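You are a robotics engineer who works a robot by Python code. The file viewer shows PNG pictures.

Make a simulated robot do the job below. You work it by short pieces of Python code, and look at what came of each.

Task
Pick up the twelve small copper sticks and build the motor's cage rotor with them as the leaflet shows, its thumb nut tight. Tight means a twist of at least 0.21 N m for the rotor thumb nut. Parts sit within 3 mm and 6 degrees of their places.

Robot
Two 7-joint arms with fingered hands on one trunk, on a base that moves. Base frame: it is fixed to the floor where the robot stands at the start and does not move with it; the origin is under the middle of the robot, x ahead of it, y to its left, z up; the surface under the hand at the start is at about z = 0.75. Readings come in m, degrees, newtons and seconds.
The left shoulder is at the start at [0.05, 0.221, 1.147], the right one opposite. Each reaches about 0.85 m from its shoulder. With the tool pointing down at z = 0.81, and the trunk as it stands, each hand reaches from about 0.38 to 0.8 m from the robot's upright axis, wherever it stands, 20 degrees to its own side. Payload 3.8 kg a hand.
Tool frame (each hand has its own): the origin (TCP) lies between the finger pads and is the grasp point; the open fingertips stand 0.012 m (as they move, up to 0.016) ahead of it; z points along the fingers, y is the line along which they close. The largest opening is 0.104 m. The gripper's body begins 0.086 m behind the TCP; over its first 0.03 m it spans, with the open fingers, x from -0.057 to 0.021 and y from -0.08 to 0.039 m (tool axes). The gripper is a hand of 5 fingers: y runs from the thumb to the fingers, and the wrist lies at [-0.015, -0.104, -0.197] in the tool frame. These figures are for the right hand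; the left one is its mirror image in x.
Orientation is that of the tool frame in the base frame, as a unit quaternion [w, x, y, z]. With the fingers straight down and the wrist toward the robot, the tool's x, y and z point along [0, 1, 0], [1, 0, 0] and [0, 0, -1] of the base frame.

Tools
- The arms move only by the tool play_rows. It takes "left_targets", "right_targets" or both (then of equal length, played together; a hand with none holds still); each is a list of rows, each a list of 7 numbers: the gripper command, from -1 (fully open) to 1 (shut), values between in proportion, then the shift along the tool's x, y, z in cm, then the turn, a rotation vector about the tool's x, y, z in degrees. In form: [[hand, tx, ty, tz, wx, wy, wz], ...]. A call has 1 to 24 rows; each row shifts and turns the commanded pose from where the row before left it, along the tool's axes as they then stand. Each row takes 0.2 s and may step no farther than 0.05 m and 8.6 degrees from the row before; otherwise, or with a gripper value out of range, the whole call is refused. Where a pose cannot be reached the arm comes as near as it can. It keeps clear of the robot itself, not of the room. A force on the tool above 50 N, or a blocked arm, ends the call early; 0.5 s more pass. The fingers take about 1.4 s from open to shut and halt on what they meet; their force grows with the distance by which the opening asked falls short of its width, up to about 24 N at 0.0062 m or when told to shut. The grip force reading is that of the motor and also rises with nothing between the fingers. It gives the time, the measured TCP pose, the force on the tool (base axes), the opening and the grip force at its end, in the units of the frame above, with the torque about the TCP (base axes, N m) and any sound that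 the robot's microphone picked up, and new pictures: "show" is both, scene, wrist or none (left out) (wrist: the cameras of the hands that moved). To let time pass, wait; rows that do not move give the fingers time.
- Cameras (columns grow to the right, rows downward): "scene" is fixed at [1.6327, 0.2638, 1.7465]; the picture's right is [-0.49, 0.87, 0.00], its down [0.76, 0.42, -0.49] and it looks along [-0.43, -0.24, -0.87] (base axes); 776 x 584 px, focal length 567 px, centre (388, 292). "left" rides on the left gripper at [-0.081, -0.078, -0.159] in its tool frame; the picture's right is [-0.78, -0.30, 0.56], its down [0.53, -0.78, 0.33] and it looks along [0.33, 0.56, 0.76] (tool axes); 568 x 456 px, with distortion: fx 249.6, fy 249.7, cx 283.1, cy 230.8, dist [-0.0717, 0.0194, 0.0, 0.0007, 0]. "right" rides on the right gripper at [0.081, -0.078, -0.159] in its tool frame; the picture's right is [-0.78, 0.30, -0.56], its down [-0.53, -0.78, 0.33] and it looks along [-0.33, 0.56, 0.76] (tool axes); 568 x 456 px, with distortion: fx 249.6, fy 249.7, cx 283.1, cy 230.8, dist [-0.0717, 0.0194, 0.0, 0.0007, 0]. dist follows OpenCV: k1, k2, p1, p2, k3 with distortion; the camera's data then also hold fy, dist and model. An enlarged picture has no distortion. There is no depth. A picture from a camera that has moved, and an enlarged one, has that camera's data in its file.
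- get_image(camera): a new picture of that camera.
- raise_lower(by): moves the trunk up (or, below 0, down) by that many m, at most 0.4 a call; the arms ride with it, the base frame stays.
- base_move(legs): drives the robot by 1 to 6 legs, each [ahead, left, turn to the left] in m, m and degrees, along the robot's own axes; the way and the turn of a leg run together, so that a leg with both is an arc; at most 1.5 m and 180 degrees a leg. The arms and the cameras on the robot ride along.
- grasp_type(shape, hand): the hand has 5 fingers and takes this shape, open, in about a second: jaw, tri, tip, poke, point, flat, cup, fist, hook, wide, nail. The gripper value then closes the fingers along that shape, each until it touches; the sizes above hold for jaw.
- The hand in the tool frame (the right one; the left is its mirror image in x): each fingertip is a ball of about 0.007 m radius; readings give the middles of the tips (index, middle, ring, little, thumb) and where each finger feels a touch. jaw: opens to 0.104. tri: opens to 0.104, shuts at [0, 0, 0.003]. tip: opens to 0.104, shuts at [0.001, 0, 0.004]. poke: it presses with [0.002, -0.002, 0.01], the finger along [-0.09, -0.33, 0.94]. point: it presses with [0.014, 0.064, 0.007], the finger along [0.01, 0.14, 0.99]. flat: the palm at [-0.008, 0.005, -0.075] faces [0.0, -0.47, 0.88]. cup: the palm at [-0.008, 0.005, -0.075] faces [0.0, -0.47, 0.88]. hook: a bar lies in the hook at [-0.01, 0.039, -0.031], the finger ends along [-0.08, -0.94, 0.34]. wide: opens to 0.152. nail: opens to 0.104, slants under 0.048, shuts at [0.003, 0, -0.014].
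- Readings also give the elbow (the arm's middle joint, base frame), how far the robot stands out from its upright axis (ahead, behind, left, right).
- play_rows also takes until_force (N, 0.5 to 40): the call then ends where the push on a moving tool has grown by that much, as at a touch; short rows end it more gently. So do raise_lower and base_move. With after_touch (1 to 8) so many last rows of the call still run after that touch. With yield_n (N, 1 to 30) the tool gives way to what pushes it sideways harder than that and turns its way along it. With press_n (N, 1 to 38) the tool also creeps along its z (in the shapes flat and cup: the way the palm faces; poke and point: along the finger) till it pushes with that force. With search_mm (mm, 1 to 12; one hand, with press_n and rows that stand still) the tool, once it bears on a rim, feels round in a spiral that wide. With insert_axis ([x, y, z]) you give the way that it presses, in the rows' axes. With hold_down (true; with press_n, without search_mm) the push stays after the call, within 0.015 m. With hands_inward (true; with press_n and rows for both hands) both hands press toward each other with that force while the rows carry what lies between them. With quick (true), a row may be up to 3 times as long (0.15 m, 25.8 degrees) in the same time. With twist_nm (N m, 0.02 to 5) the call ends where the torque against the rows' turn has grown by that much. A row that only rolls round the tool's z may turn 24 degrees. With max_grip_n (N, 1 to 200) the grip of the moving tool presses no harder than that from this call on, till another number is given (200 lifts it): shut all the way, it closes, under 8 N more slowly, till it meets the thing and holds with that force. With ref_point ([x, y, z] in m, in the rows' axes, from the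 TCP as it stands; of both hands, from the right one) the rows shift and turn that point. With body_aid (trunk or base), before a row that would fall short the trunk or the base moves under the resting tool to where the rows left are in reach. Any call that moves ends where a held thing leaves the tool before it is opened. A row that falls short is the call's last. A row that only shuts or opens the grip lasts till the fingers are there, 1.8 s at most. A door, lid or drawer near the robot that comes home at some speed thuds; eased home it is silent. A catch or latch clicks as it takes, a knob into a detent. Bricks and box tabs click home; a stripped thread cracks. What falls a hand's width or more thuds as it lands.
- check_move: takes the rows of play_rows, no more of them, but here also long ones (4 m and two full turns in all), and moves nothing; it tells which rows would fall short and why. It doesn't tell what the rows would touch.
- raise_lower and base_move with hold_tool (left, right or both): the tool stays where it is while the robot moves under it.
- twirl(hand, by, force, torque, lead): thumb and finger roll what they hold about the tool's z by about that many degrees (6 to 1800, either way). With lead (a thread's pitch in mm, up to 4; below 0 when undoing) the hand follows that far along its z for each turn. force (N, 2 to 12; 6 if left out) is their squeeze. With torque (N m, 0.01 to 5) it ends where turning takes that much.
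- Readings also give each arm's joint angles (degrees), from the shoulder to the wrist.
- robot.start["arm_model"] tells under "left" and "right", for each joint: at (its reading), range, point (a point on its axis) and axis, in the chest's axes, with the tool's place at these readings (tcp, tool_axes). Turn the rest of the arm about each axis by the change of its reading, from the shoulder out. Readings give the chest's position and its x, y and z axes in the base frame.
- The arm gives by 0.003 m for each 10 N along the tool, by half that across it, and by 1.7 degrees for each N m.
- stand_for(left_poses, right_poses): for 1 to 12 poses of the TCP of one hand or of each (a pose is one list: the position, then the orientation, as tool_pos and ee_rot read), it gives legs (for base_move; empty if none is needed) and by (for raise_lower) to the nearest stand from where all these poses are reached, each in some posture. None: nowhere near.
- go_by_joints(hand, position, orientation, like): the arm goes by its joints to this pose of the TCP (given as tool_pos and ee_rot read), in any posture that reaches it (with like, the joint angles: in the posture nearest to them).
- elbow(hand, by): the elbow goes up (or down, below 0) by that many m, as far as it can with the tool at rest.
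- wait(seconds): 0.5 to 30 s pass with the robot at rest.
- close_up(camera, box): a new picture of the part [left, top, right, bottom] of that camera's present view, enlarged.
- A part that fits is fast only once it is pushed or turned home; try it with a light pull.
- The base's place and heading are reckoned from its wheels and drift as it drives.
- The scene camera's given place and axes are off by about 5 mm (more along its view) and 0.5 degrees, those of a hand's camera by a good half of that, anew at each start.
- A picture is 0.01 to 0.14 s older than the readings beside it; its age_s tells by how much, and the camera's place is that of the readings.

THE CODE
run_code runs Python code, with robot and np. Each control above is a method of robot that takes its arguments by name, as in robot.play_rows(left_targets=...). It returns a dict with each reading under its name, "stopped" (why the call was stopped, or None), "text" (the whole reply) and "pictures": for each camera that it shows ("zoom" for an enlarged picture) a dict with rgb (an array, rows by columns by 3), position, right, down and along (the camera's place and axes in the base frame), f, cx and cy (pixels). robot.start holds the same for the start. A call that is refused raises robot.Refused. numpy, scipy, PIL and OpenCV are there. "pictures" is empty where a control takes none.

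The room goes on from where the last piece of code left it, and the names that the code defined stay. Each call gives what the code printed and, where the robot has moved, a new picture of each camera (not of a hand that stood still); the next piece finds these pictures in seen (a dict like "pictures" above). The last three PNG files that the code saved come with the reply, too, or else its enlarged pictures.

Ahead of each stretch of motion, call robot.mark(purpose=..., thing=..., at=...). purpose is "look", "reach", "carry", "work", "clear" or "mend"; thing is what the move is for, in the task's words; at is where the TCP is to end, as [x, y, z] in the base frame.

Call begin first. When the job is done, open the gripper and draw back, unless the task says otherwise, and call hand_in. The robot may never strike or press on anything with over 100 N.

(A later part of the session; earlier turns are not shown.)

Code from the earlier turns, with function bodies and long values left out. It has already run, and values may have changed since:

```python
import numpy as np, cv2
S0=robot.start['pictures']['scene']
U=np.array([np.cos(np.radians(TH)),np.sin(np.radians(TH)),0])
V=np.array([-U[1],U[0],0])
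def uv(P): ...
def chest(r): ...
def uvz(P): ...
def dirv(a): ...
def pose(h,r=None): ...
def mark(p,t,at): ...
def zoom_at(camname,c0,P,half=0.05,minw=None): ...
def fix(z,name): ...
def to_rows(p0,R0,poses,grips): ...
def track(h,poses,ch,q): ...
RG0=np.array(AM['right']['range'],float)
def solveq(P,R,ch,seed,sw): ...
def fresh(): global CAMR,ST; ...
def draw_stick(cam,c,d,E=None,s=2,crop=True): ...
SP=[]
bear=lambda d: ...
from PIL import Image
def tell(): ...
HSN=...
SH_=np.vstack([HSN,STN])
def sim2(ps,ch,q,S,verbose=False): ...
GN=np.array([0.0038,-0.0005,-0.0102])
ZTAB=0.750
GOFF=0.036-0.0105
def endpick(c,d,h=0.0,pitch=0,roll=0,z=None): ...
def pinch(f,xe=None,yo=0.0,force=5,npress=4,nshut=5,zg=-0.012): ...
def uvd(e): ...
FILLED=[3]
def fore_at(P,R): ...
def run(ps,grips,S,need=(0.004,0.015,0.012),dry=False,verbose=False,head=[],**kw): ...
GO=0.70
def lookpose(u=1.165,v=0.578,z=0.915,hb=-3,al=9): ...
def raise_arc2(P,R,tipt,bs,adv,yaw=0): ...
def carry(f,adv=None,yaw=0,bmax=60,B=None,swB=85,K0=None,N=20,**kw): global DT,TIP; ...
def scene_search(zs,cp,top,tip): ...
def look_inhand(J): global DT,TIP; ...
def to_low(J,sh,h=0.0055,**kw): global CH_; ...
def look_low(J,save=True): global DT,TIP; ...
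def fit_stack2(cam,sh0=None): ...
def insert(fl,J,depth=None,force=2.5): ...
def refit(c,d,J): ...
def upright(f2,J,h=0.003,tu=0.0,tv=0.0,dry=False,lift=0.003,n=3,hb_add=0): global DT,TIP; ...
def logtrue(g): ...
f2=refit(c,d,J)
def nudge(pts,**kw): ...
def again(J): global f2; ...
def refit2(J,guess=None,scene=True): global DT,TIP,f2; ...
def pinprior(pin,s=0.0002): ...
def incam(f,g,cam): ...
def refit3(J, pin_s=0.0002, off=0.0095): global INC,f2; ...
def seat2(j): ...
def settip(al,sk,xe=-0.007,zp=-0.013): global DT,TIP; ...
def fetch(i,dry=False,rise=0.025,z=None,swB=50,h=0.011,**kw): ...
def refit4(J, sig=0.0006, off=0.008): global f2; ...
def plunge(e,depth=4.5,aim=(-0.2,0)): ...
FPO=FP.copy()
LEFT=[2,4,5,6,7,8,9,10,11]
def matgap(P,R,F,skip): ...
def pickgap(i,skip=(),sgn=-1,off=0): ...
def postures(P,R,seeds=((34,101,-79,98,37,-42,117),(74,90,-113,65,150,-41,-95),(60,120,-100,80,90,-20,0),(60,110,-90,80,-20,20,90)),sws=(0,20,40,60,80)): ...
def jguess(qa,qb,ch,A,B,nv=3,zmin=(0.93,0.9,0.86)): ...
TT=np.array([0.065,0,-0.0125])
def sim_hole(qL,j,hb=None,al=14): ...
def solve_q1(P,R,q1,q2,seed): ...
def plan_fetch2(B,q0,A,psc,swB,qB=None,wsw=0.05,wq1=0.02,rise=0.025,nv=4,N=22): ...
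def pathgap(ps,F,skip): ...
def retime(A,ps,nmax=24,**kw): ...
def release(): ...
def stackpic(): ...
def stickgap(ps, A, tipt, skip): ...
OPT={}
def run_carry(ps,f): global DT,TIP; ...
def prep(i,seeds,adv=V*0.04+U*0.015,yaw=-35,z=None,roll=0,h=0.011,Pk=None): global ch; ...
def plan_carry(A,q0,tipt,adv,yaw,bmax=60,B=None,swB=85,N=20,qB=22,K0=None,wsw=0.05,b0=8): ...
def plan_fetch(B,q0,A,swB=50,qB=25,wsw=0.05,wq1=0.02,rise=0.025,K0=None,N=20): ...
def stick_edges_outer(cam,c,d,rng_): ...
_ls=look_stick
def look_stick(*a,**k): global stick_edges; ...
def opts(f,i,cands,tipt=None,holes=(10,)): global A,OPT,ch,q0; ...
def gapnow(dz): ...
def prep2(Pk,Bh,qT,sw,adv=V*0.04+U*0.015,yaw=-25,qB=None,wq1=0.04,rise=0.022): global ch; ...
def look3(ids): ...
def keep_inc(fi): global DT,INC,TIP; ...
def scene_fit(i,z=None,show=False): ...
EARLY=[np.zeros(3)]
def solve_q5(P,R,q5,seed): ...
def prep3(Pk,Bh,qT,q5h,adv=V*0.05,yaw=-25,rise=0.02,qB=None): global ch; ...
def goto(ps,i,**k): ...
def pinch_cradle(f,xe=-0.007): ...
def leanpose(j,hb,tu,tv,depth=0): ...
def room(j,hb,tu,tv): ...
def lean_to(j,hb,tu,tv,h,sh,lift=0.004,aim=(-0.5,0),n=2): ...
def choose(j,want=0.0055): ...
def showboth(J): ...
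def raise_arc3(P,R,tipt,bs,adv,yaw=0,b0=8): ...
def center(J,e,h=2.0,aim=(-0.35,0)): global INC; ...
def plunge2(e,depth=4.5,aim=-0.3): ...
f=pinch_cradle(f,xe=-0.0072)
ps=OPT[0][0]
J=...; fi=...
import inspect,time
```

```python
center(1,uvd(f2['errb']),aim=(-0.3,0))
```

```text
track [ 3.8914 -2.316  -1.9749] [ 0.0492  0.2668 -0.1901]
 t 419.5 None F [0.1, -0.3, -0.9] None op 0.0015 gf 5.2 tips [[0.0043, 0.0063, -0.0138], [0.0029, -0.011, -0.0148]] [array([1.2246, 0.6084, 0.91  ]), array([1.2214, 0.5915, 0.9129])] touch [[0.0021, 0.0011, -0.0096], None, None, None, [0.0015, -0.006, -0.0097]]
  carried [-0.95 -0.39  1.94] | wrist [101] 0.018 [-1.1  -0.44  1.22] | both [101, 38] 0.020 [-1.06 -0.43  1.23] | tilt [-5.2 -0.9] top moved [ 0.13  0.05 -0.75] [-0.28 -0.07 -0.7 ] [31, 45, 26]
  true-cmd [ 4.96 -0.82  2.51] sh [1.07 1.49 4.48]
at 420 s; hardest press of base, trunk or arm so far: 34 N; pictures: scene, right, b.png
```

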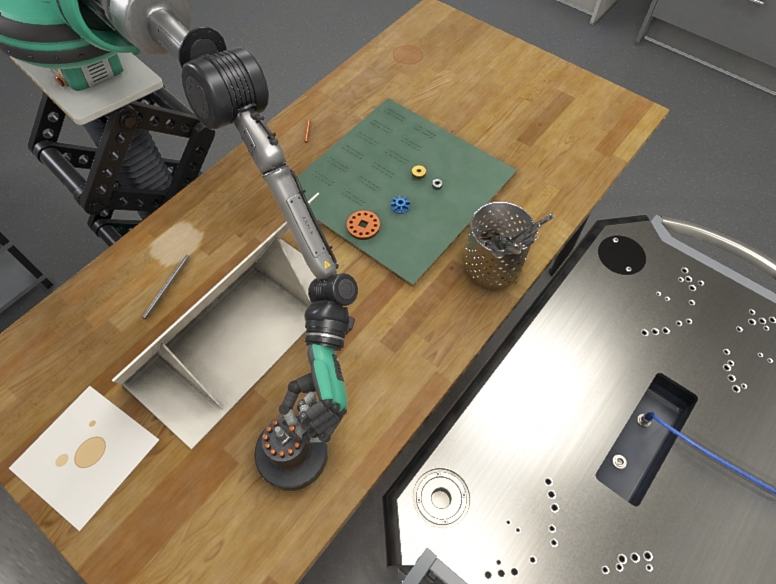

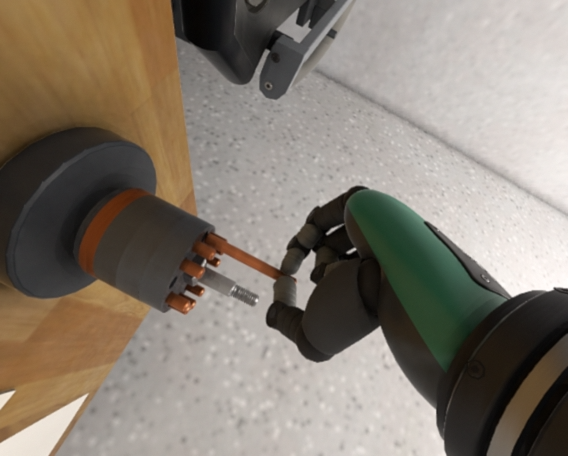

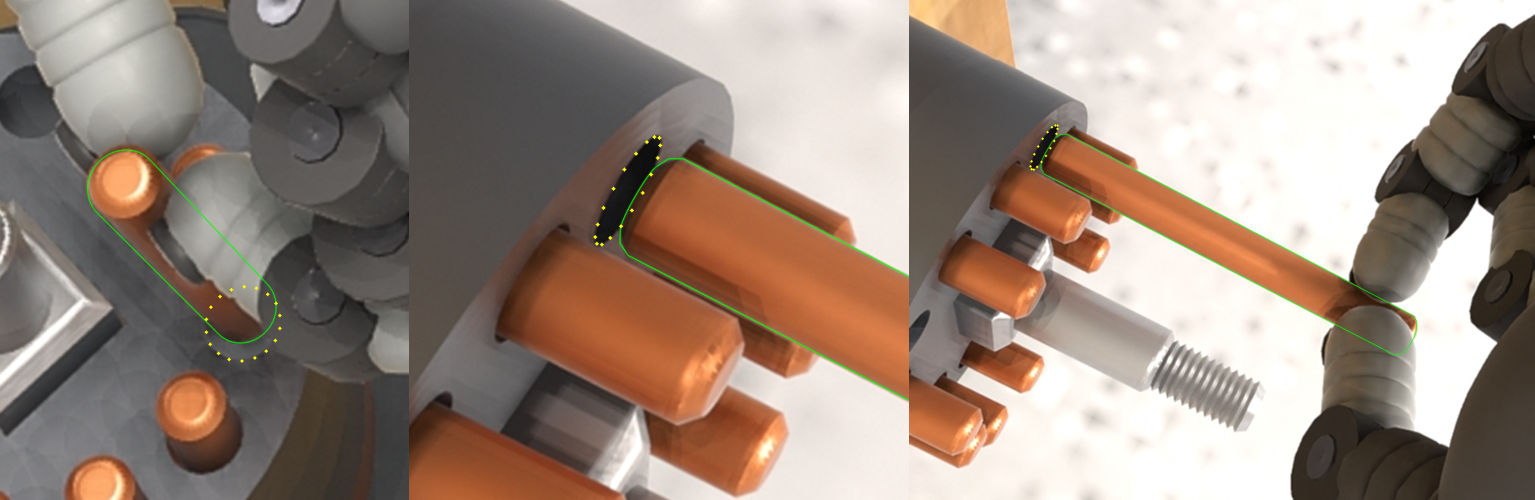

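```python
e=np.array([-0.98,-0.42,1.3]);du,dv=-0.3-e[0],-e[1];tot=e[2]+4.5
mark('work','copper stick into its hole',pose('right')[0]-[0,0,tot/1000])
nudge([(du,dv,-0.2),(du-0.02,dv,-2.6),(du-0.2,dv,-tot)]);refit4(J)
```

```text
track [ 1.6556 -0.6389 -1.4644] [ 0.0666  0.176  -0.1405]
 t 420.5 None F [0.1, 0.7, 0.5] None op 0.0015 gf 5.7 tips [[0.0043, 0.0063, -0.0138], [0.0029, -0.011, -0.0148]] [array([1.2229, 0.6105, 0.9047]), array([1.2197, 0.5936, 0.9075])] touch [[0.0014, 0.0005, -0.0089], None, None, None, [0.0008, -0.0061, -0.0093]]
  carried [-0.16  0.01 -3.82] | wrist [93] 0.021 [ 0.08  0.05 -2.7 ] | both [94, 37] 0.018 [-0.06 -0.06 -2.91] | tilt [-4.5 -0.8] top moved [-0.2  -0.09  1.16] [0.05 0.05 0.92] [18, 42, 21]
  true-cmd [ 5.16 -0.87  2.6 ] sh [ 3.5  -0.23  4.06]
at 420 s; hardest press of base, trunk or arm so far: 34 N; pictures: scene, right, b.png
```

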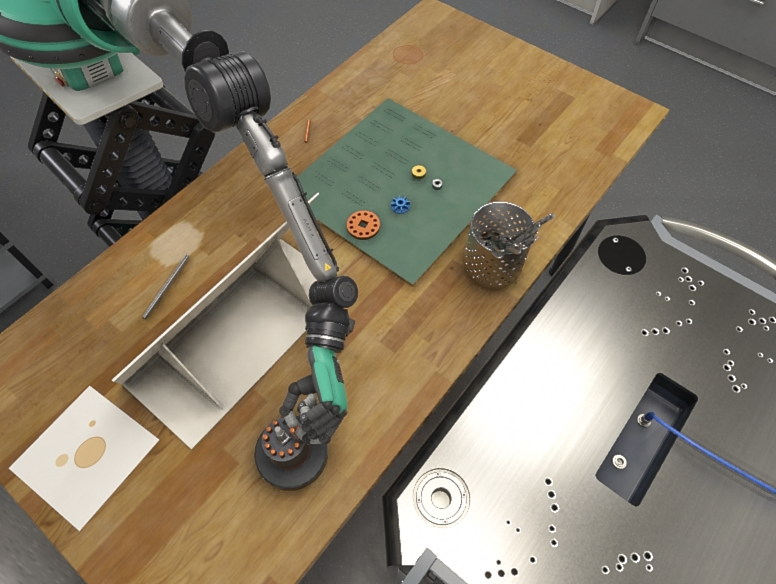

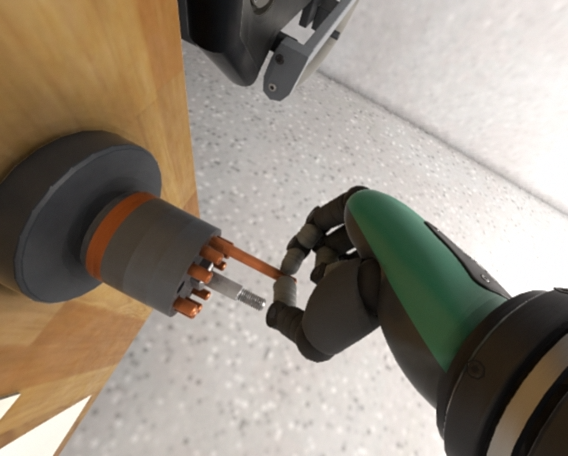

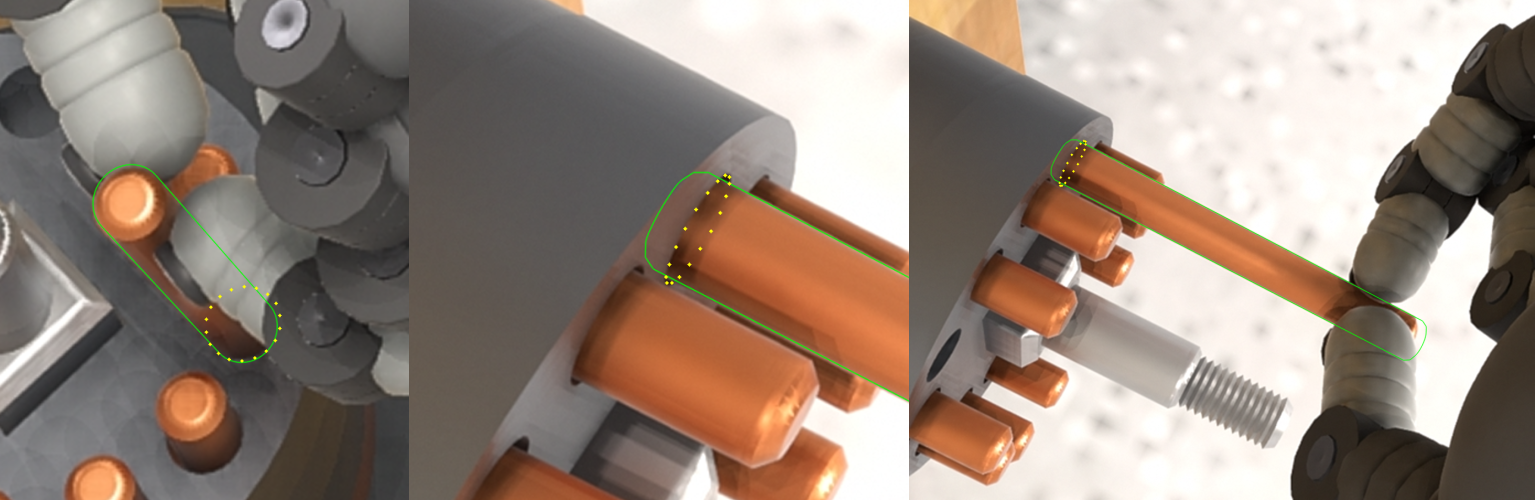

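```python
FILLED.append(1);g=release();tell()
```

```text
track [ 1.566  -0.6475 -1.2638] [ 0.0948  0.2081 -0.1354]
 t 421.8 None F [-0.4, 0.3, 0.3] [0.06, -0.12, -0.27] op 0.0154 gf 0.1 tips [[0.0037, 0.0158, -0.013], [0.0014, -0.015, -0.0145]] [array([1.2252, 0.6197, 0.9046]), array([1.2197, 0.5896, 0.9093])] touch None
at 422 s; hardest press of base, trunk or arm so far: 34 N; pictures: scene, right, b.png
```

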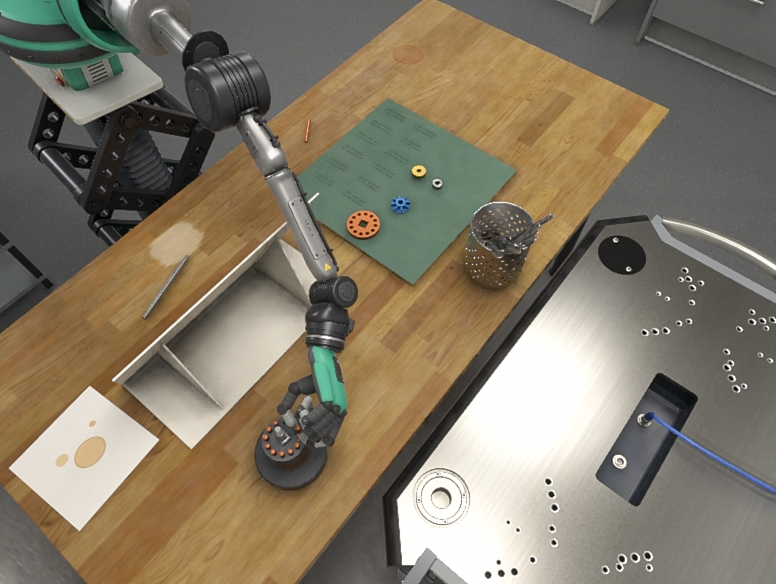

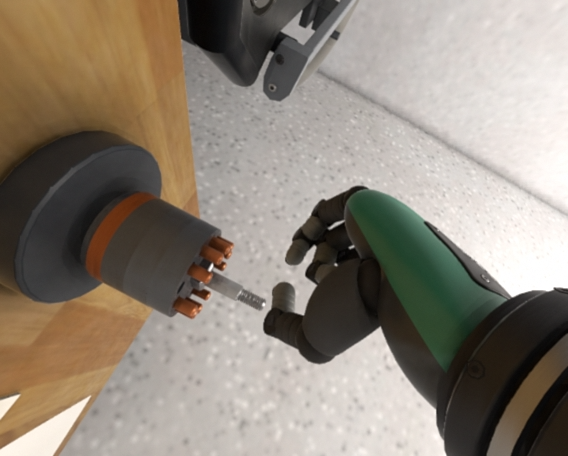

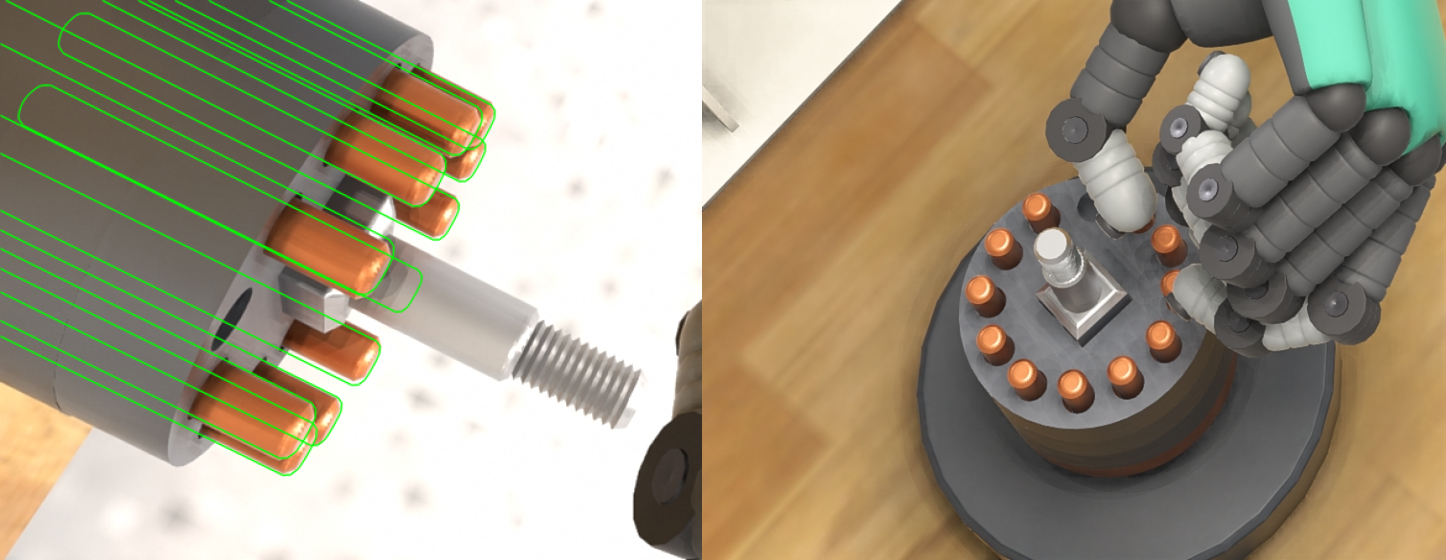

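```python
ch=chest(ST);q0=np.array(ST['right_joint angles']);A=pose('right');c,d=SP[2]
print(U,V,uv(c),bear(d),q0,GOFF,GN)
zs=fix(zoom_at('scene',fix(S0,'scene'),c,0.06),'scene')
Image.fromarray(draw_stick(zs,c,d,None,s=1)).save('b.png')
for dd in (-d,d):
    Pk=endpick(c,dd,h=0,z=ZTAB);print(uvz(Pk[0]).round(4));postures(*Pk,sws=(0,10,20,30,40,60))
```

```text
[ 0.9856 -0.1693  0.    ] [0.1693 0.9856 0.    ] [0.6378 0.0883] 34.821133637681235 [  24.7   93.2 -123.    45.7   84.   -41.6   52.1] 0.025499999999999995 [ 0.0038 -0.0005 -0.0102]
[0.6615 0.1054 0.7438]
   sw 0 [ 26  74 -78 133   4 -84 125] marg 11 fore 0.100 leaf 0.245 cup 0.322 arb 0.624 low 0.750
   sw 10 [  61   73 -114  133    8  -84  133] marg 11 fore 0.122 leaf 0.245 cup 0.314 arb 0.624 low 0.750
   sw 19 [  84   68 -139  133   12  -82  142] marg 8 fore 0.157 leaf 0.245 cup 0.318 arb 0.624 low 0.750
   sw 24 [  90   64 -146  133   13  -81  146] marg 1 fore 0.175 leaf 0.245 cup 0.324 arb 0.624 low 0.750
[0.614  0.0711 0.7438]
   sw 0 [  46   63  -71   95  103  -77 -111] marg 38 fore 0.131 leaf 0.291 cup 0.313 arb 0.645 low 0.750
   sw 0 [ 46  63 -71  95 -77  77  69] marg 38 fore 0.131 leaf 0.291 cup 0.313 arb 0.645 low 0.750
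   sw 10 [  63   64  -93   95  111  -70 -113] marg 45 fore 0.151 leaf 0.291 cup 0.313 arb 0.645 low 0.750
   sw 10 [ 63  64 -93  95 -69  70  67] marg 45 fore 0.151 leaf 0.291 cup 0.313 arb 0.645 low 0.750
   sw 19 [  79   62 -114   95  119  -64 -117] marg 33 fore 0.178 leaf 0.291 cup 0.322 arb 0.645 low 0.750
   sw 19 [  79   62 -114   95  -61   64   63] marg 33 fore 0.178 leaf 0.291 cup 0.322 arb 0.645 low 0.750
   sw 29 [  93   58 -131   95  128  -58 -121] marg 16 fore 0.211 leaf 0.291 cup 0.337 arb 0.645 low 0.750
   sw 29 [  92   58 -131   95  -52   58   59] marg 16 fore 0.210 leaf 0.291 cup 0.337 arb 0.645 low 0.750
   sw 39 [ 101   52 -145   95  139  -53 -127] marg 2 fore 0.246 leaf 0.291 cup 0.359 arb 0.645 low 0.750
   sw 39 [ 101   52 -145   95  -41   53   53] marg 2 fore 0.246 leaf 0.291 cup 0.359 arb 0.645 low 0.750
at 422 s; hardest press of base, trunk or arm so far: 34 N; pictures: b.png
```

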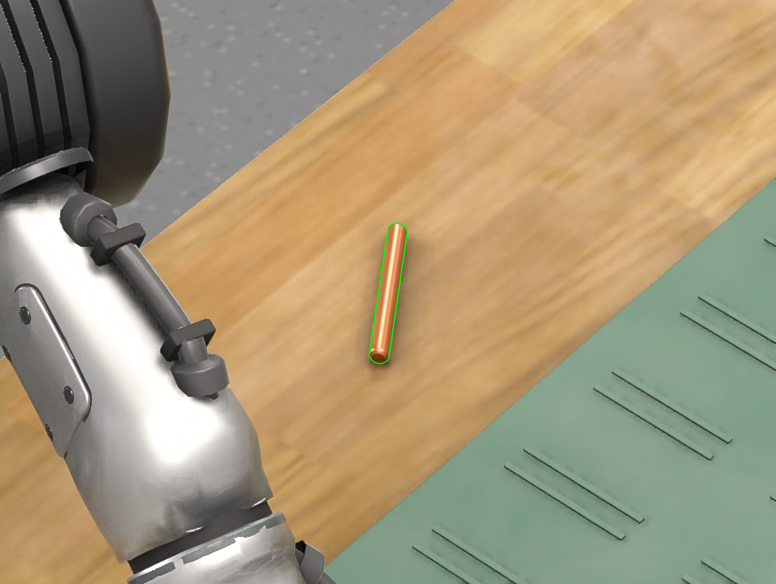

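```python
Pk=endpick(c,-d,h=0,z=ZTAB);Bh=(Pk[0]+[0,0,0.011],Pk[1])
t0=time.time()
for sw,qs in ((0,[26,74,-78,133,4,-84,125]),(10,[61,73,-114,133,8,-84,133])):
    for yaw,adv,b0 in ((0,V*0.07+U*0.03,8),(20,V*0.07+U*0.05,4),(45,V*0.07+U*0.05,4),(-20,V*0.07+U*0.05,4)):
        pv=raise_arc3(*Pk,TT,np.arange(2,60.1,2),adv,yaw,b0);o=track('right',pv,ch,np.array(qs,float));Q=np.array([x[0] for x in o])
        print(sw,yaw,'err %.4f'%max(x[1] for x in o),Q[[4,9,14,19,24,29]].round().astype(int).tolist(),'marg',np.minimum(Q-RG0[:,0],RG0[:,1]-Q).min(0).round())
print(time.time()-t0)
```

```text
0 0 err 0.0001 [[30, 69, -76, 132, 11, -96, 116], [34, 63, -76, 129, 16, -108, 108], [57, 57, -96, 124, 30, -114, 111], [78, 48, -118, 119, 48, -114, 116], [88, 42, -128, 115, 60, -114, 114], [96, 41, -138, 114, 65, -114, 108]] marg [74. 64.  9. 11. 99.  1. 49.]
0 20 err 0.0004 [[30, 70, -76, 132, 11, -95, 115], [34, 65, -76, 130, 14, -105, 105], [38, 60, -78, 127, 15, -113, 95], [73, 52, -115, 123, 33, -114, 104], [88, 45, -132, 123, 43, -114, 105], [97, 43, -146, 126, 45, -114, 104]] marg [ 73.  66.   1.  11. 118.   1.  49.]
0 45 err 0.0000 [[30, 70, -77, 132, 10, -94, 114], [34, 67, -77, 131, 12, -101, 101], [38, 63, -80, 129, 9, -107, 88], [41, 60, -84, 128, 4, -111, 76], [44, 62, -90, 130, -3, -113, 66], [44, 71, -97, 135, -16, -111, 58]] marg [ 93.  73.  50.   9. 148.   2.  49.]
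0 -20 err 0.0000 [[30, 69, -76, 132, 12, -97, 116], [34, 62, -75, 128, 18, -110, 111], [65, 55, -104, 122, 41, -114, 121], [79, 46, -117, 115, 60, -114, 125], [87, 42, -125, 110, 73, -114, 122], [95, 43, -135, 109, 80, -114, 116]] marg [75. 64. 12. 11. 84.  1. 47.]
10 0 err 0.0001 [[64, 69, -112, 132, 18, -93, 126], [66, 63, -110, 129, 28, -103, 120], [67, 56, -108, 124, 35, -111, 116], [78, 48, -118, 119, 48, -114, 116], [88, 42, -128, 115, 60, -114, 114], [96, 41, -138, 114, 65, -114, 108]] marg [74. 64.  9. 11. 99.  1. 40.]
10 20 err 0.0004 [[64, 69, -112, 132, 18, -93, 125], [67, 64, -111, 130, 24, -100, 117], [69, 58, -111, 127, 29, -108, 109], [73, 52, -115, 123, 33, -114, 104], [88, 45, -132, 123, 43, -114, 105], [97, 43, -146, 126, 45, -114, 104]] marg [ 73.  66.   1.  11. 118.   1.  40.]
10 45 err 0.0001 [[64, 70, -112, 132, 17, -92, 124], [67, 66, -112, 131, 20, -97, 112], [70, 61, -114, 129, 21, -103, 102], [72, 57, -117, 128, 19, -108, 92], [75, 57, -123, 130, 12, -112, 83], [80, 64, -135, 135, -2, -113, 73]] marg [ 90.  74.  12.   9. 143.   1.  40.]
10 -20 err 0.0000 [[64, 68, -111, 132, 19, -94, 127], [65, 61, -108, 128, 31, -105, 124], [66, 54, -105, 122, 42, -113, 122], [79, 46, -117, 115, 60, -114, 124], [87, 42, -125, 110, 73, -114, 122], [95, 43, -135, 109, 80, -114, 116]] marg [75. 64. 12. 11. 84.  1. 40.]
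1.1029396057128906
at 422 s; hardest press of base, trunk or arm so far: 34 N; pictures: none, as the robot has not moved
```

```python
t0=time.time();FET={}
for swB,qB in ((10,None),(0,None),(18,None)):
    ps,s=plan_fetch(Bh,q0,A,swB,qB=qB,wq1=0.0,rise=0.02);FET[swB]=(ps,s);print('   ',pathgap(ps,FPO,[2]),time.time()-t0)
```

```text
fetch q[ 35  76 -85 135   6 -85 126] sw   2 err0.000 marg  6(j4) dq  8 fore0.037 leaf0.029 cup0.113 arb0.016 low0.761 24 cost 16.6
    {} 6.189377069473267
  fetch q[ 34  76 -85 135   6 -85 126] sw   2 err0.000 marg  6(j4) dq  8 fore0.037 leaf0.029 cup0.114 arb0.016 low0.761 24 cost 16.5
    {} 11.163696765899658
  fetch q[ 37  76 -87 135   6 -85 126] sw   3 err0.000 marg  6(j4) dq  9 fore0.038 leaf0.028 cup0.111 arb0.016 low0.761 24 cost 17.4
    {} 15.69469690322876
at 422 s; hardest press of base, trunk or arm so far: 34 N; pictures: none, as the robot has not moved
```

```python
ps,s=FET[10];qP=track('right',[(Bh[0]*(1-t)+Pk[0]*t,Pk[1]) for t in (0.33,0.67,1)],ch,s['q'])[-1][0];print(qP.round(),RG0.tolist())
res=[];t0=time.time();E0=EARLY[0]
for yaw in (30,45,60,75):
  for au,av in ((0.0,0.07),(0.05,0.07),(0.0,0.11),(0.05,0.11),(0.10,0.11)):
    for b0 in (0,4):
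      for e in (0,0.02):
        EARLY[0]=dirv(60)*e
        pv=raise_arc3(*Pk,TT,np.arange(4,60.1,4),U*au+V*av,yaw,b0);o=track('right',pv,ch,qP);Q=np.array([x[0] for x in o]);m=np.minimum(Q-RG0[:,0],RG0[:,1]-Q).min(0)
        res.append((min(m[3],m[5],m[2]),yaw,au,av,b0,e,m.round().astype(int).tolist(),Q[-1].round().astype(int).tolist()))
EARLY[0]=E0;print(E0,time.time()-t0)
for r in sorted(res,key=lambda r:-r[0])[:25]: print(np.round(r[0],1),r[1:])
```

```text
[ 34.  75. -86. 133.   5. -84. 127.] [[-66.0, 170.0], [-23.0, 147.0], [-147.0, 147.0], [2.0, 144.0], [-164.0, 164.0], [-115.0, 115.0], [-172.0, 172.0]]
[0. 0. 0.] 4.784607410430908
11.3 (60, 0.0, 0.11, 4, 0, [101, 67, 45, 11, 143, 11, 49], [52, 80, -102, 131, -21, -87, 53])
11.2 (60, 0.0, 0.07, 0, 0, [101, 73, 45, 11, 144, 12, 50], [51, 74, -102, 132, -20, -95, 52])
11.2 (60, 0.0, 0.11, 0, 0, [101, 67, 47, 11, 143, 13, 50], [51, 80, -100, 131, -21, -87, 53])
11.2 (60, 0.0, 0.11, 4, 0.02, [101, 63, 48, 11, 142, 14, 49], [49, 84, -99, 131, -22, -83, 54])
11.1 (60, 0.0, 0.11, 0, 0.02, [101, 63, 49, 11, 142, 15, 50], [48, 84, -98, 131, -22, -83, 54])
10.9 (75, 0.0, 0.11, 4, 0, [101, 59, 46, 11, 132, 18, 49], [49, 88, -101, 132, -32, -70, 52])
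10.9 (60, 0.0, 0.07, 0, 0.02, [101, 69, 48, 11, 142, 15, 50], [48, 78, -99, 133, -22, -91, 52])
10.9 (60, 0.0, 0.07, 4, 0.02, [101, 69, 47, 11, 142, 14, 49], [49, 78, -100, 133, -22, -91, 53])
10.9 (75, 0.0, 0.11, 0, 0, [101, 59, 47, 11, 132, 20, 51], [48, 88, -100, 132, -32, -70, 52])
10.8 (60, 0.0, 0.07, 4, 0, [101, 73, 44, 11, 144, 11, 49], [53, 74, -103, 132, -20, -95, 52])
10.4 (75, 0.0, 0.11, 4, 0.02, [101, 56, 48, 10, 130, 21, 49], [46, 91, -99, 131, -34, -67, 55])
10.4 (75, 0.0, 0.11, 0, 0.02, [101, 56, 49, 10, 130, 23, 50], [45, 91, -98, 131, -34, -67, 55])
9.9 (75, 0.0, 0.07, 4, 0, [101, 65, 44, 10, 133, 18, 49], [50, 82, -103, 134, -31, -77, 49])
9.9 (75, 0.0, 0.07, 0, 0, [101, 65, 46, 10, 133, 20, 51], [48, 82, -101, 134, -31, -77, 49])
9.5 (75, 0.0, 0.07, 4, 0.02, [101, 61, 47, 10, 131, 21, 49], [46, 86, -100, 134, -33, -74, 51])
9.5 (75, 0.0, 0.07, 0, 0.02, [101, 61, 48, 9, 131, 23, 50], [45, 86, -99, 134, -33, -74, 51])
8.0 (60, 0.05, 0.11, 0, 0.02, [101, 57, 45, 8, 135, 15, 50], [43, 90, -102, 136, -29, -85, 59])
8.0 (60, 0.05, 0.11, 4, 0.02, [101, 57, 44, 8, 135, 14, 49], [44, 90, -103, 136, -29, -85, 59])
7.8 (60, 0.05, 0.11, 0, 0, [101, 61, 43, 8, 136, 13, 50], [47, 86, -104, 136, -28, -88, 57])
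7.8 (60, 0.05, 0.11, 4, 0, [101, 61, 42, 8, 136, 11, 49], [48, 86, -105, 136, -28, -88, 57])
7.7 (75, 0.05, 0.11, 0, 0.02, [101, 50, 45, 8, 121, 23, 50], [40, 97, -102, 135, -43, -69, 61])
7.7 (75, 0.05, 0.11, 4, 0.02, [101, 50, 44, 8, 121, 21, 49], [41, 97, -103, 135, -43, -69, 61])
7.6 (75, 0.05, 0.11, 4, 0, [101, 54, 42, 8, 123, 18, 49], [45, 93, -105, 136, -41, -72, 57])
7.6 (75, 0.05, 0.11, 0, 0, [101, 54, 43, 8, 123, 20, 51], [44, 93, -104, 136, -41, -72, 58])
7.1 (45, 0.0, 0.11, 0, 0.02, [101, 70, 50, 11, 152, 7, 50], [51, 77, -97, 129, -10, -99, 57])
at 422 s; hardest press of base, trunk or arm so far: 34 N; pictures: none, as the robot has not moved
```

```python
for yaw,adv,b0 in ((60,V*0.08,4),(55,V*0.10,4)):
    psc,sc=plan_carry(Pk,qP,TT,adv,yaw,b0=b0);print('    ',stickgap(psc,Pk,TT,[2]),sim_hole(sc['q'],4))
    print(robot.check_move(right_targets=to_rows(*A,[ps[5],ps[10],ps[15],ps[20],ps[-1],Pk]+psc[2::3],[GO]*(6+len(psc[2::3]))))['text'][:600])
s_=sim2(psc,ch,qP,SH_,True)
print([uvz(P+R@TT).round(3).tolist() for P,R in psc])
```

```text
carry q[  55  115 -114   75   37  -72   54] sw  61 err0.000 marg  9(j6) dq  9 fore0.024 leaf0.030 cup0.110 arb0.069 low0.750 29 cost 14.7 qA [  52   76 -102  132  -20  -93   52]
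     ({}, {}) j4 q[  59   94 -146   47   78  -60   54] sw  92 err0.000 marg  1(j3) dq 14 fore0.018 leaf0.039 cup0.196 arb0.007 low0.847
every row is in reach
right fingertips at the last pose, as now bent (base frame): [[1.434, 0.004, 0.973], [1.399, -0.009, 0.989], [1.393, -0.01, 1.007], [1.388, -0.01, 1.019], [1.426, -0.027, 0.974]]
  carry q[  56  116 -114   75   37  -73   53] sw  60 err0.000 marg  9(j6) dq  9 fore0.025 leaf0.029 cup0.114 arb0.069 low0.750 29 cost 14.3 qA [  53   76 -101  131  -17  -94   54]
     ({}, {}) j4 q[  59   94 -146   47   78  -60   54] sw  92 err0.000 marg  1(j3) dq 15 fore0.018 leaf0.039 cup0.196 arb0.007 low0.847
every row is in reach
right fingertips at the last pose, as now bent (base frame): [[1.435, 0.005, 0.973], [1.4, -0.007, 0.989], [1.394, -0.009, 1.007], [1.389, -0.009, 1.019], [1.428, -0.025, 0.974]]
   [0.662 0.106 0.747] [ 35  74 -85 133   7 -87 124] sw   0 fore 0.104 leaf 0.247 cup 0.318 arb 0.627 low 0.750
   [0.661 0.108 0.755] [ 37  72 -84 132  11 -92 117] sw  -3 fore 0.106 leaf 0.254 cup 0.316 arb 0.632 low 0.751
   [0.657 0.112 0.763] [ 39  70 -85 132  12 -96 109] sw  -4 fore 0.109 leaf 0.265 cup 0.314 arb 0.640 low 0.752
   [0.652 0.117 0.77 ] [ 41  68 -85 131  12 -99 100] sw  -6 fore 0.113 leaf 0.277 cup 0.313 arb 0.649 low 0.753
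   [0.646 0.12  0.777] [  43   66  -87  130   11 -102   92] sw  -7 fore 0.117 leaf 0.291 cup 0.313 arb 0.660 low 0.753
   [0.639 0.122 0.783] [  45   64  -88  130    8 -104   85] sw  -8 fore 0.122 leaf 0.295 cup 0.313 arb 0.672 low 0.753
   [0.632 0.126 0.791] [  47   63  -91  129    5 -106   78] sw  -8 fore 0.127 leaf 0.297 cup 0.313 arb 0.678 low 0.755
   [0.626 0.135 0.8  ] [  49   63  -93  129    1 -106   71] sw  -7 fore 0.128 leaf 0.296 cup 0.313 arb 0.675 low 0.759
   [0.619 0.151 0.811] [  50   65  -96  130   -4 -105   64] sw  -4 fore 0.126 leaf 0.293 cup 0.312 arb 0.668 low 0.764
   [0.613 0.177 0.822] [  52   70  -99  130  -10 -101   58] sw   2 fore 0.120 leaf 0.287 cup 0.312 arb 0.654 low 0.772
   [0.611 0.204 0.832] [  53   75 -101  131  -15  -96   55] sw   8 fore 0.116 leaf 0.280 cup 0.315 arb 0.639 low 0.778
   [0.625 0.229 0.84 ] [  52   78 -102  131  -17  -97   54] sw  12 fore 0.116 leaf 0.261 cup 0.320 arb 0.615 low 0.783
   [0.652 0.258 0.849] [  51   81 -103  131  -18 -100   54] sw  16 fore 0.117 leaf 0.232 cup 0.325 arb 0.582 low 0.789
   [0.684 0.291 0.858] [  50   84 -104  130  -19 -104   55] sw  22 fore 0.122 leaf 0.198 cup 0.307 arb 0.542 low 0.796
   [0.716 0.324 0.868] [  49   88 -105  129  -18 -106   57] sw  29 fore 0.129 leaf 0.166 cup 0.269 arb 0.504 low 0.804
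   [0.749 0.356 0.877] [  49   92 -105  127  -16 -106   59] sw  35 fore 0.139 leaf 0.135 cup 0.234 arb 0.466 low 0.806
   [0.782 0.388 0.886] [  49   97 -105  126  -13 -104   61] sw  40 fore 0.147 leaf 0.106 cup 0.203 arb 0.428 low 0.811
   [0.816 0.419 0.895] [  50  102 -105  124   -8 -101   63] sw  43 fore 0.148 leaf 0.084 cup 0.177 arb 0.392 low 0.821
   [0.85  0.45  0.903] [  51  106 -104  121   -2  -96   64] sw  45 fore 0.132 leaf 0.064 cup 0.151 arb 0.358 low 0.834
   [0.884 0.482 0.912] [  52  110 -103  117    5  -91   63] sw  45 fore 0.110 leaf 0.054 cup 0.127 arb 0.326 low 0.847
   [0.916 0.513 0.921] [  54  111 -103  110   12  -88   61] sw  45 fore 0.086 leaf 0.047 cup 0.114 arb 0.292 low 0.857
   [0.948 0.541 0.93 ] [  55  111 -102  102   18  -86   59] sw  45 fore 0.062 leaf 0.041 cup 0.115 arb 0.260 low 0.866
   [0.985 0.567 0.94 ] [  56  110 -102   93   24  -84   56] sw  45 fore 0.040 leaf 0.042 cup 0.114 arb 0.228 low 0.875
   [1.027 0.585 0.95 ] [  57  110 -104   84   30  -82   53] sw  48 fore 0.027 leaf 0.034 cup 0.130 arb 0.195 low 0.882
   [1.072 0.59  0.96 ] [  57  111 -106   79   33  -79   52] sw  51 fore 0.025 leaf 0.029 cup 0.135 arb 0.154 low 0.889
   [1.113 0.588 0.968] [  56  113 -109   77   35  -77   52] sw  55 fore 0.031 leaf 0.030 cup 0.153 arb 0.116 low 0.895
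   [1.143 0.585 0.973] [  56  114 -111   76   36  -75   53] sw  57 fore 0.035 leaf 0.033 cup 0.171 arb 0.089 low 0.899
   [1.163 0.582 0.977] [  56  115 -113   75   37  -73   53] sw  59 fore 0.037 leaf 0.034 cup 0.184 arb 0.075 low 0.901
   [1.171 0.58  0.978] [  56  116 -114   75   37  -73   53] sw  60 fore 0.038 leaf 0.035 cup 0.190 arb 0.069 low 0.902
[[0.608, 0.068, 0.757], [0.608, 0.068, 0.757], [0.608, 0.068, 0.758], [0.608, 0.068, 0.759], [0.608, 0.068, 0.759], [0.608, 0.069, 0.759], [0.608, 0.072, 0.761], [0.608, 0.082, 0.764], [0.608, 0.1, 0.77], [0.608, 0.13, 0.777], [0.61, 0.16, 0.783], [0.623, 0.189, 0.788], [0.648, 0.222, 0.793], [0.678, 0.26, 0.8], [0.708, 0.298, 0.808], [0.739, 0.334, 0.816], [0.77, 0.368, 0.824], [0.802, 0.4, 0.833], [0.833, 0.432, 0.842], [0.864, 0.464, 0.851], [0.894, 0.498, 0.861], [0.924, 0.53, 0.87], [0.959, 0.56, 0.879], [1.001, 0.581, 0.889], [1.047, 0.589, 0.898], [1.089, 0.588, 0.906], [1.12, 0.585, 0.911], [1.14, 0.583, 0.915], [1.149, 0.581, 0.916]]
at 422 s; hardest press of base, trunk or arm so far: 34 N; pictures: scene
```

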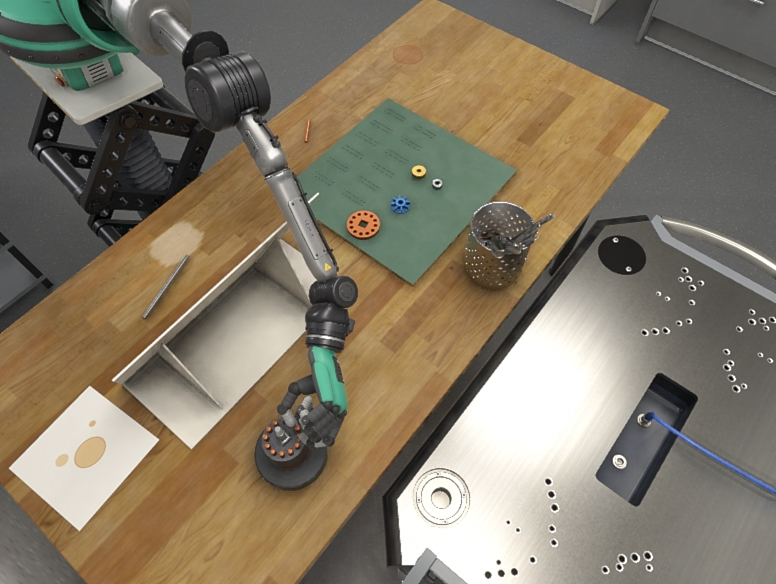

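```python
CAR={}
for wsw,qB,N in ((0.2,22,22),(0.5,None,24)):
    psc,sc=plan_carry(Pk,qP,TT,V*0.08,60,b0=4,wsw=wsw,qB=qB,N=N);print('    ',stickgap(psc,Pk,TT,[2]),sim_hole(sc['q'],4));CAR[wsw]=(psc,sc)
for sw in (60,70,80,90):
    L=lookpose(u=1.155);q,e=solveq(*L,ch,np.array([56,116,-114,75,37,-73,53.]),sw);print(sw,q.round(),sim_hole(q,4))
```

```text
carry q[  51  115 -112   75   39  -71   55] sw  64 err0.000 marg  9(j6) dq  9 fore0.024 leaf0.031 cup0.094 arb0.069 low0.750 31 cost 24.2 qA [  52   76 -102  132  -20  -93   52]
     ({}, {}) j4 q[  59   94 -146   47   78  -60   54] sw  92 err0.000 marg  1(j3) dq 12 fore0.018 leaf0.039 cup0.196 arb0.007 low0.847
  carry q[ 20 111 -99  75  52 -63  63] sw  83 err0.000 marg  9(j2) dq 13 fore0.042 leaf0.030 cup0.074 arb0.069 low0.750 35 cost 19.6 qA [  52   76 -102  132  -20  -93   52]
     ({}, {}) j4 q[  22   92 -115   47   84  -58   55] sw  99 err0.000 marg 32(j3) dq  6 fore0.018 leaf0.039 cup0.196 arb0.007 low0.847
60 [  56.  116. -114.   75.   37.  -73.   53.] j4 q[  59   94 -146   47   78  -60   54] sw  92 err0.000 marg  1(j3) dq 15 fore0.018 leaf0.039 cup0.196 arb0.007 low0.847
70 [  41.  113. -108.   75.   43.  -69.   58.] j4 q[  46   93 -136   47   81  -59   54] sw  96 err0.000 marg 11(j3) dq  9 fore0.018 leaf0.039 cup0.196 arb0.007 low0.847
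80 [  25.  112. -101.   75.   50.  -65.   62.] j4 q[  27   92 -120   47   84  -58   55] sw  98 err0.000 marg 27(j3) dq  7 fore0.018 leaf0.039 cup0.196 arb0.007 low0.847
90 [  8. 111. -92.  75.  56. -60.  66.] j4 q[  10   92 -104   47   85  -57   55] sw 100 err0.000 marg 37(j2) dq  5 fore0.018 leaf0.039 cup0.196 arb0.007 low0.847
at 422 s; hardest press of base, trunk or arm so far: 34 N; pictures: none, as the robot has not moved
```

```python
ps,s=FET[10]
print([uvz(P).round(3).tolist() for P,R in ps])
mark('reach','small copper stick',ps[-1][0]);r=run(ps,GO,HSN);tell();print(ST['right_joint angles'],ST['chest position'])
f=_ls(*SP[2],z=ZTAB)
```

```text
[[1.235, 0.602, 0.915], [1.219, 0.6, 0.924], [1.189, 0.596, 0.923], [1.149, 0.588, 0.921], [1.108, 0.579, 0.919], [1.068, 0.567, 0.917], [1.029, 0.552, 0.915], [0.99, 0.535, 0.911], [0.953, 0.517, 0.905], [0.916, 0.498, 0.897], [0.881, 0.478, 0.887], [0.847, 0.456, 0.876], [0.815, 0.431, 0.864], [0.786, 0.404, 0.851], [0.76, 0.373, 0.839], [0.739, 0.339, 0.828], [0.721, 0.302, 0.818], [0.706, 0.264, 0.809], [0.693, 0.225, 0.8], [0.682, 0.186, 0.791], [0.672, 0.147, 0.783], [0.665, 0.118, 0.777], [0.662, 0.106, 0.765], [0.662, 0.105, 0.755]]
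q[ 35  76 -85 135   6 -85 126] sw   2 err0.000 marg  6(j4) dq  8 fore0.037 leaf0.029 cup0.113 arb0.016 low0.761 24
  track [ 0.0698 -0.5879 -0.9288] [ 0.1133  0.0749 -0.1211]
 t 427.1 None F [-0.1, -0.7, 0.1] None op 0.0153 gf 0.1 tips [[0.0034, 0.0157, -0.0129], [0.0021, -0.0151, -0.0151]] [array([0.65  , 0.1149, 0.7663]), array([0.6687, 0.0904, 0.7685])] touch None
[36.0, 75.6, -87.0, 134.7, 5.5, -85.4, 126.5] [1.0708, -0.7743, 1.1999]
  stick n [131] med 0.052 dz 0.7 moved [0.  3.2 0.7] end in tool [-9.2  3.6 -1.2] alpha -0.1 skew -0.1
at 427 s; hardest press of base, trunk or arm so far: 34 N; pictures: scene, right, b.png
```

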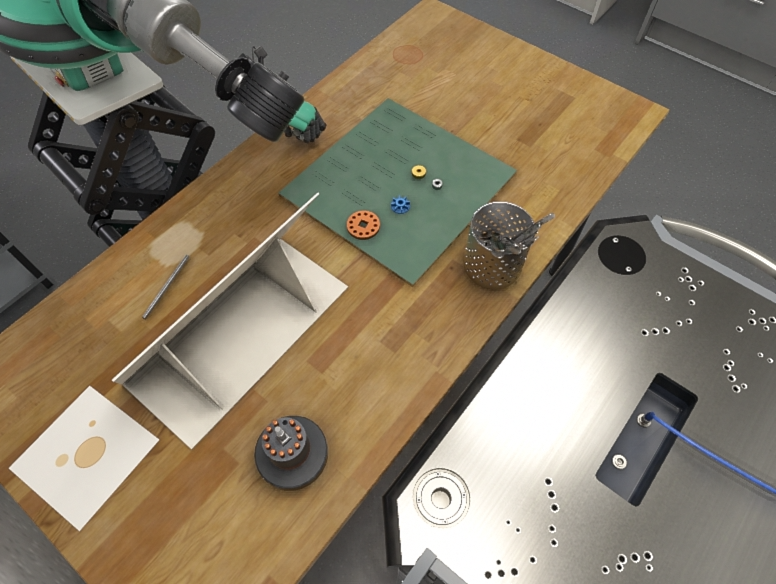

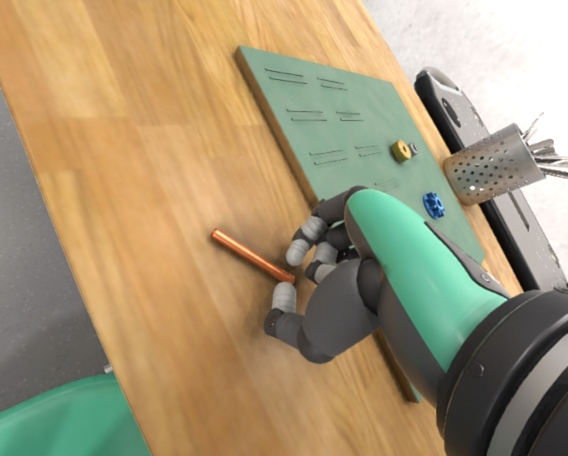

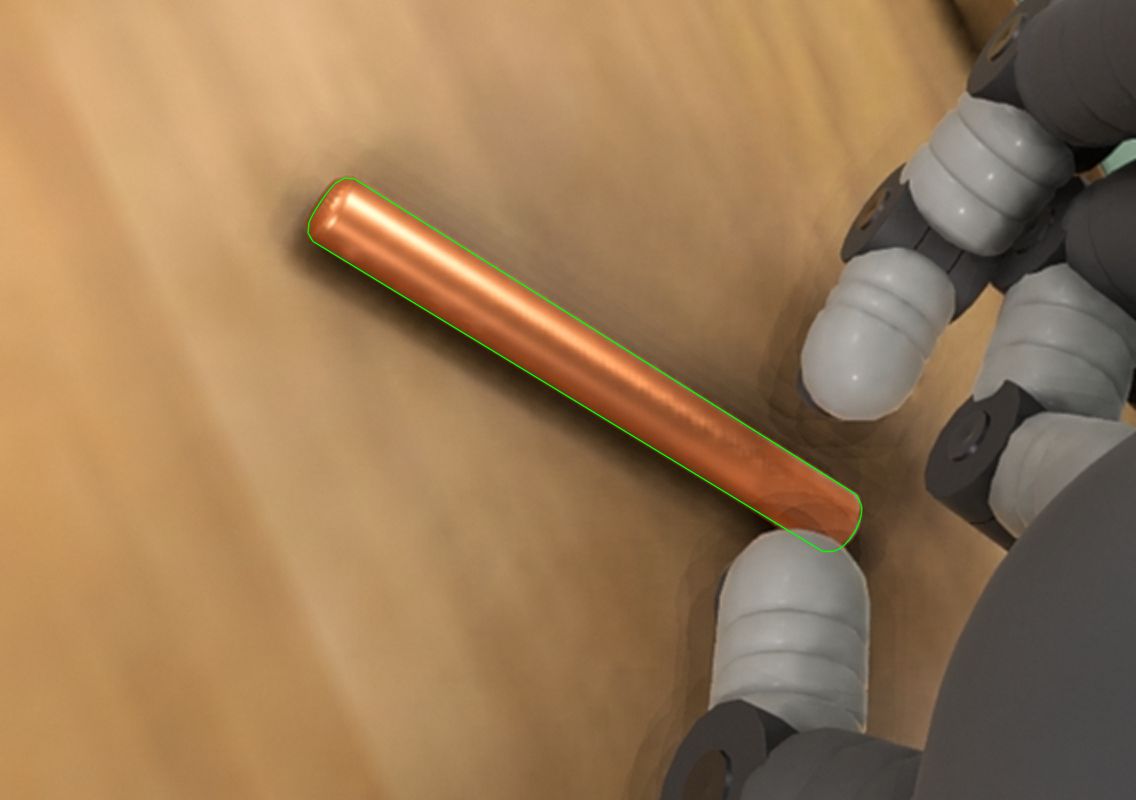

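```python
mark('reach','small copper stick',pose('right')[0]-[0,0,f['top'][2]+0.0125])
pinch(f,yo=-0.0012,xe=-0.007,zg=-0.010);print(ST['right_joint angles'])
f=_ls(f['c'],f['d'],z=ZTAB)
```

```text
track [0. 0. 0.] [0. 0. 0.]
 t 430.6 None F [0.4, -0.5, 3.4] [0.23, 0.17, 1.13] op 0.0043 gf 4.8 tips [[0.0039, 0.0076, -0.0143], [0.0021, -0.011, -0.0161]] [array([0.6527, 0.1122, 0.7577]), array([0.6648, 0.098 , 0.7596])] touch [[0.0021, 0.0027, -0.0097], None, None, None, [0.0005, -0.0049, -0.0111]]
[35.4, 75.2, -87.1, 132.7, 4.9, -83.7, 126.7]
  stick n [115] med 0.042 dz 0.8 moved [-0.8 -1.4  0.8] end in tool [ -6.6  -1.4 -11.3] alpha -0.1 skew -0.4
at 431 s; hardest press of base, trunk or arm so far: 34 N; pictures: scene, right, b.png
```

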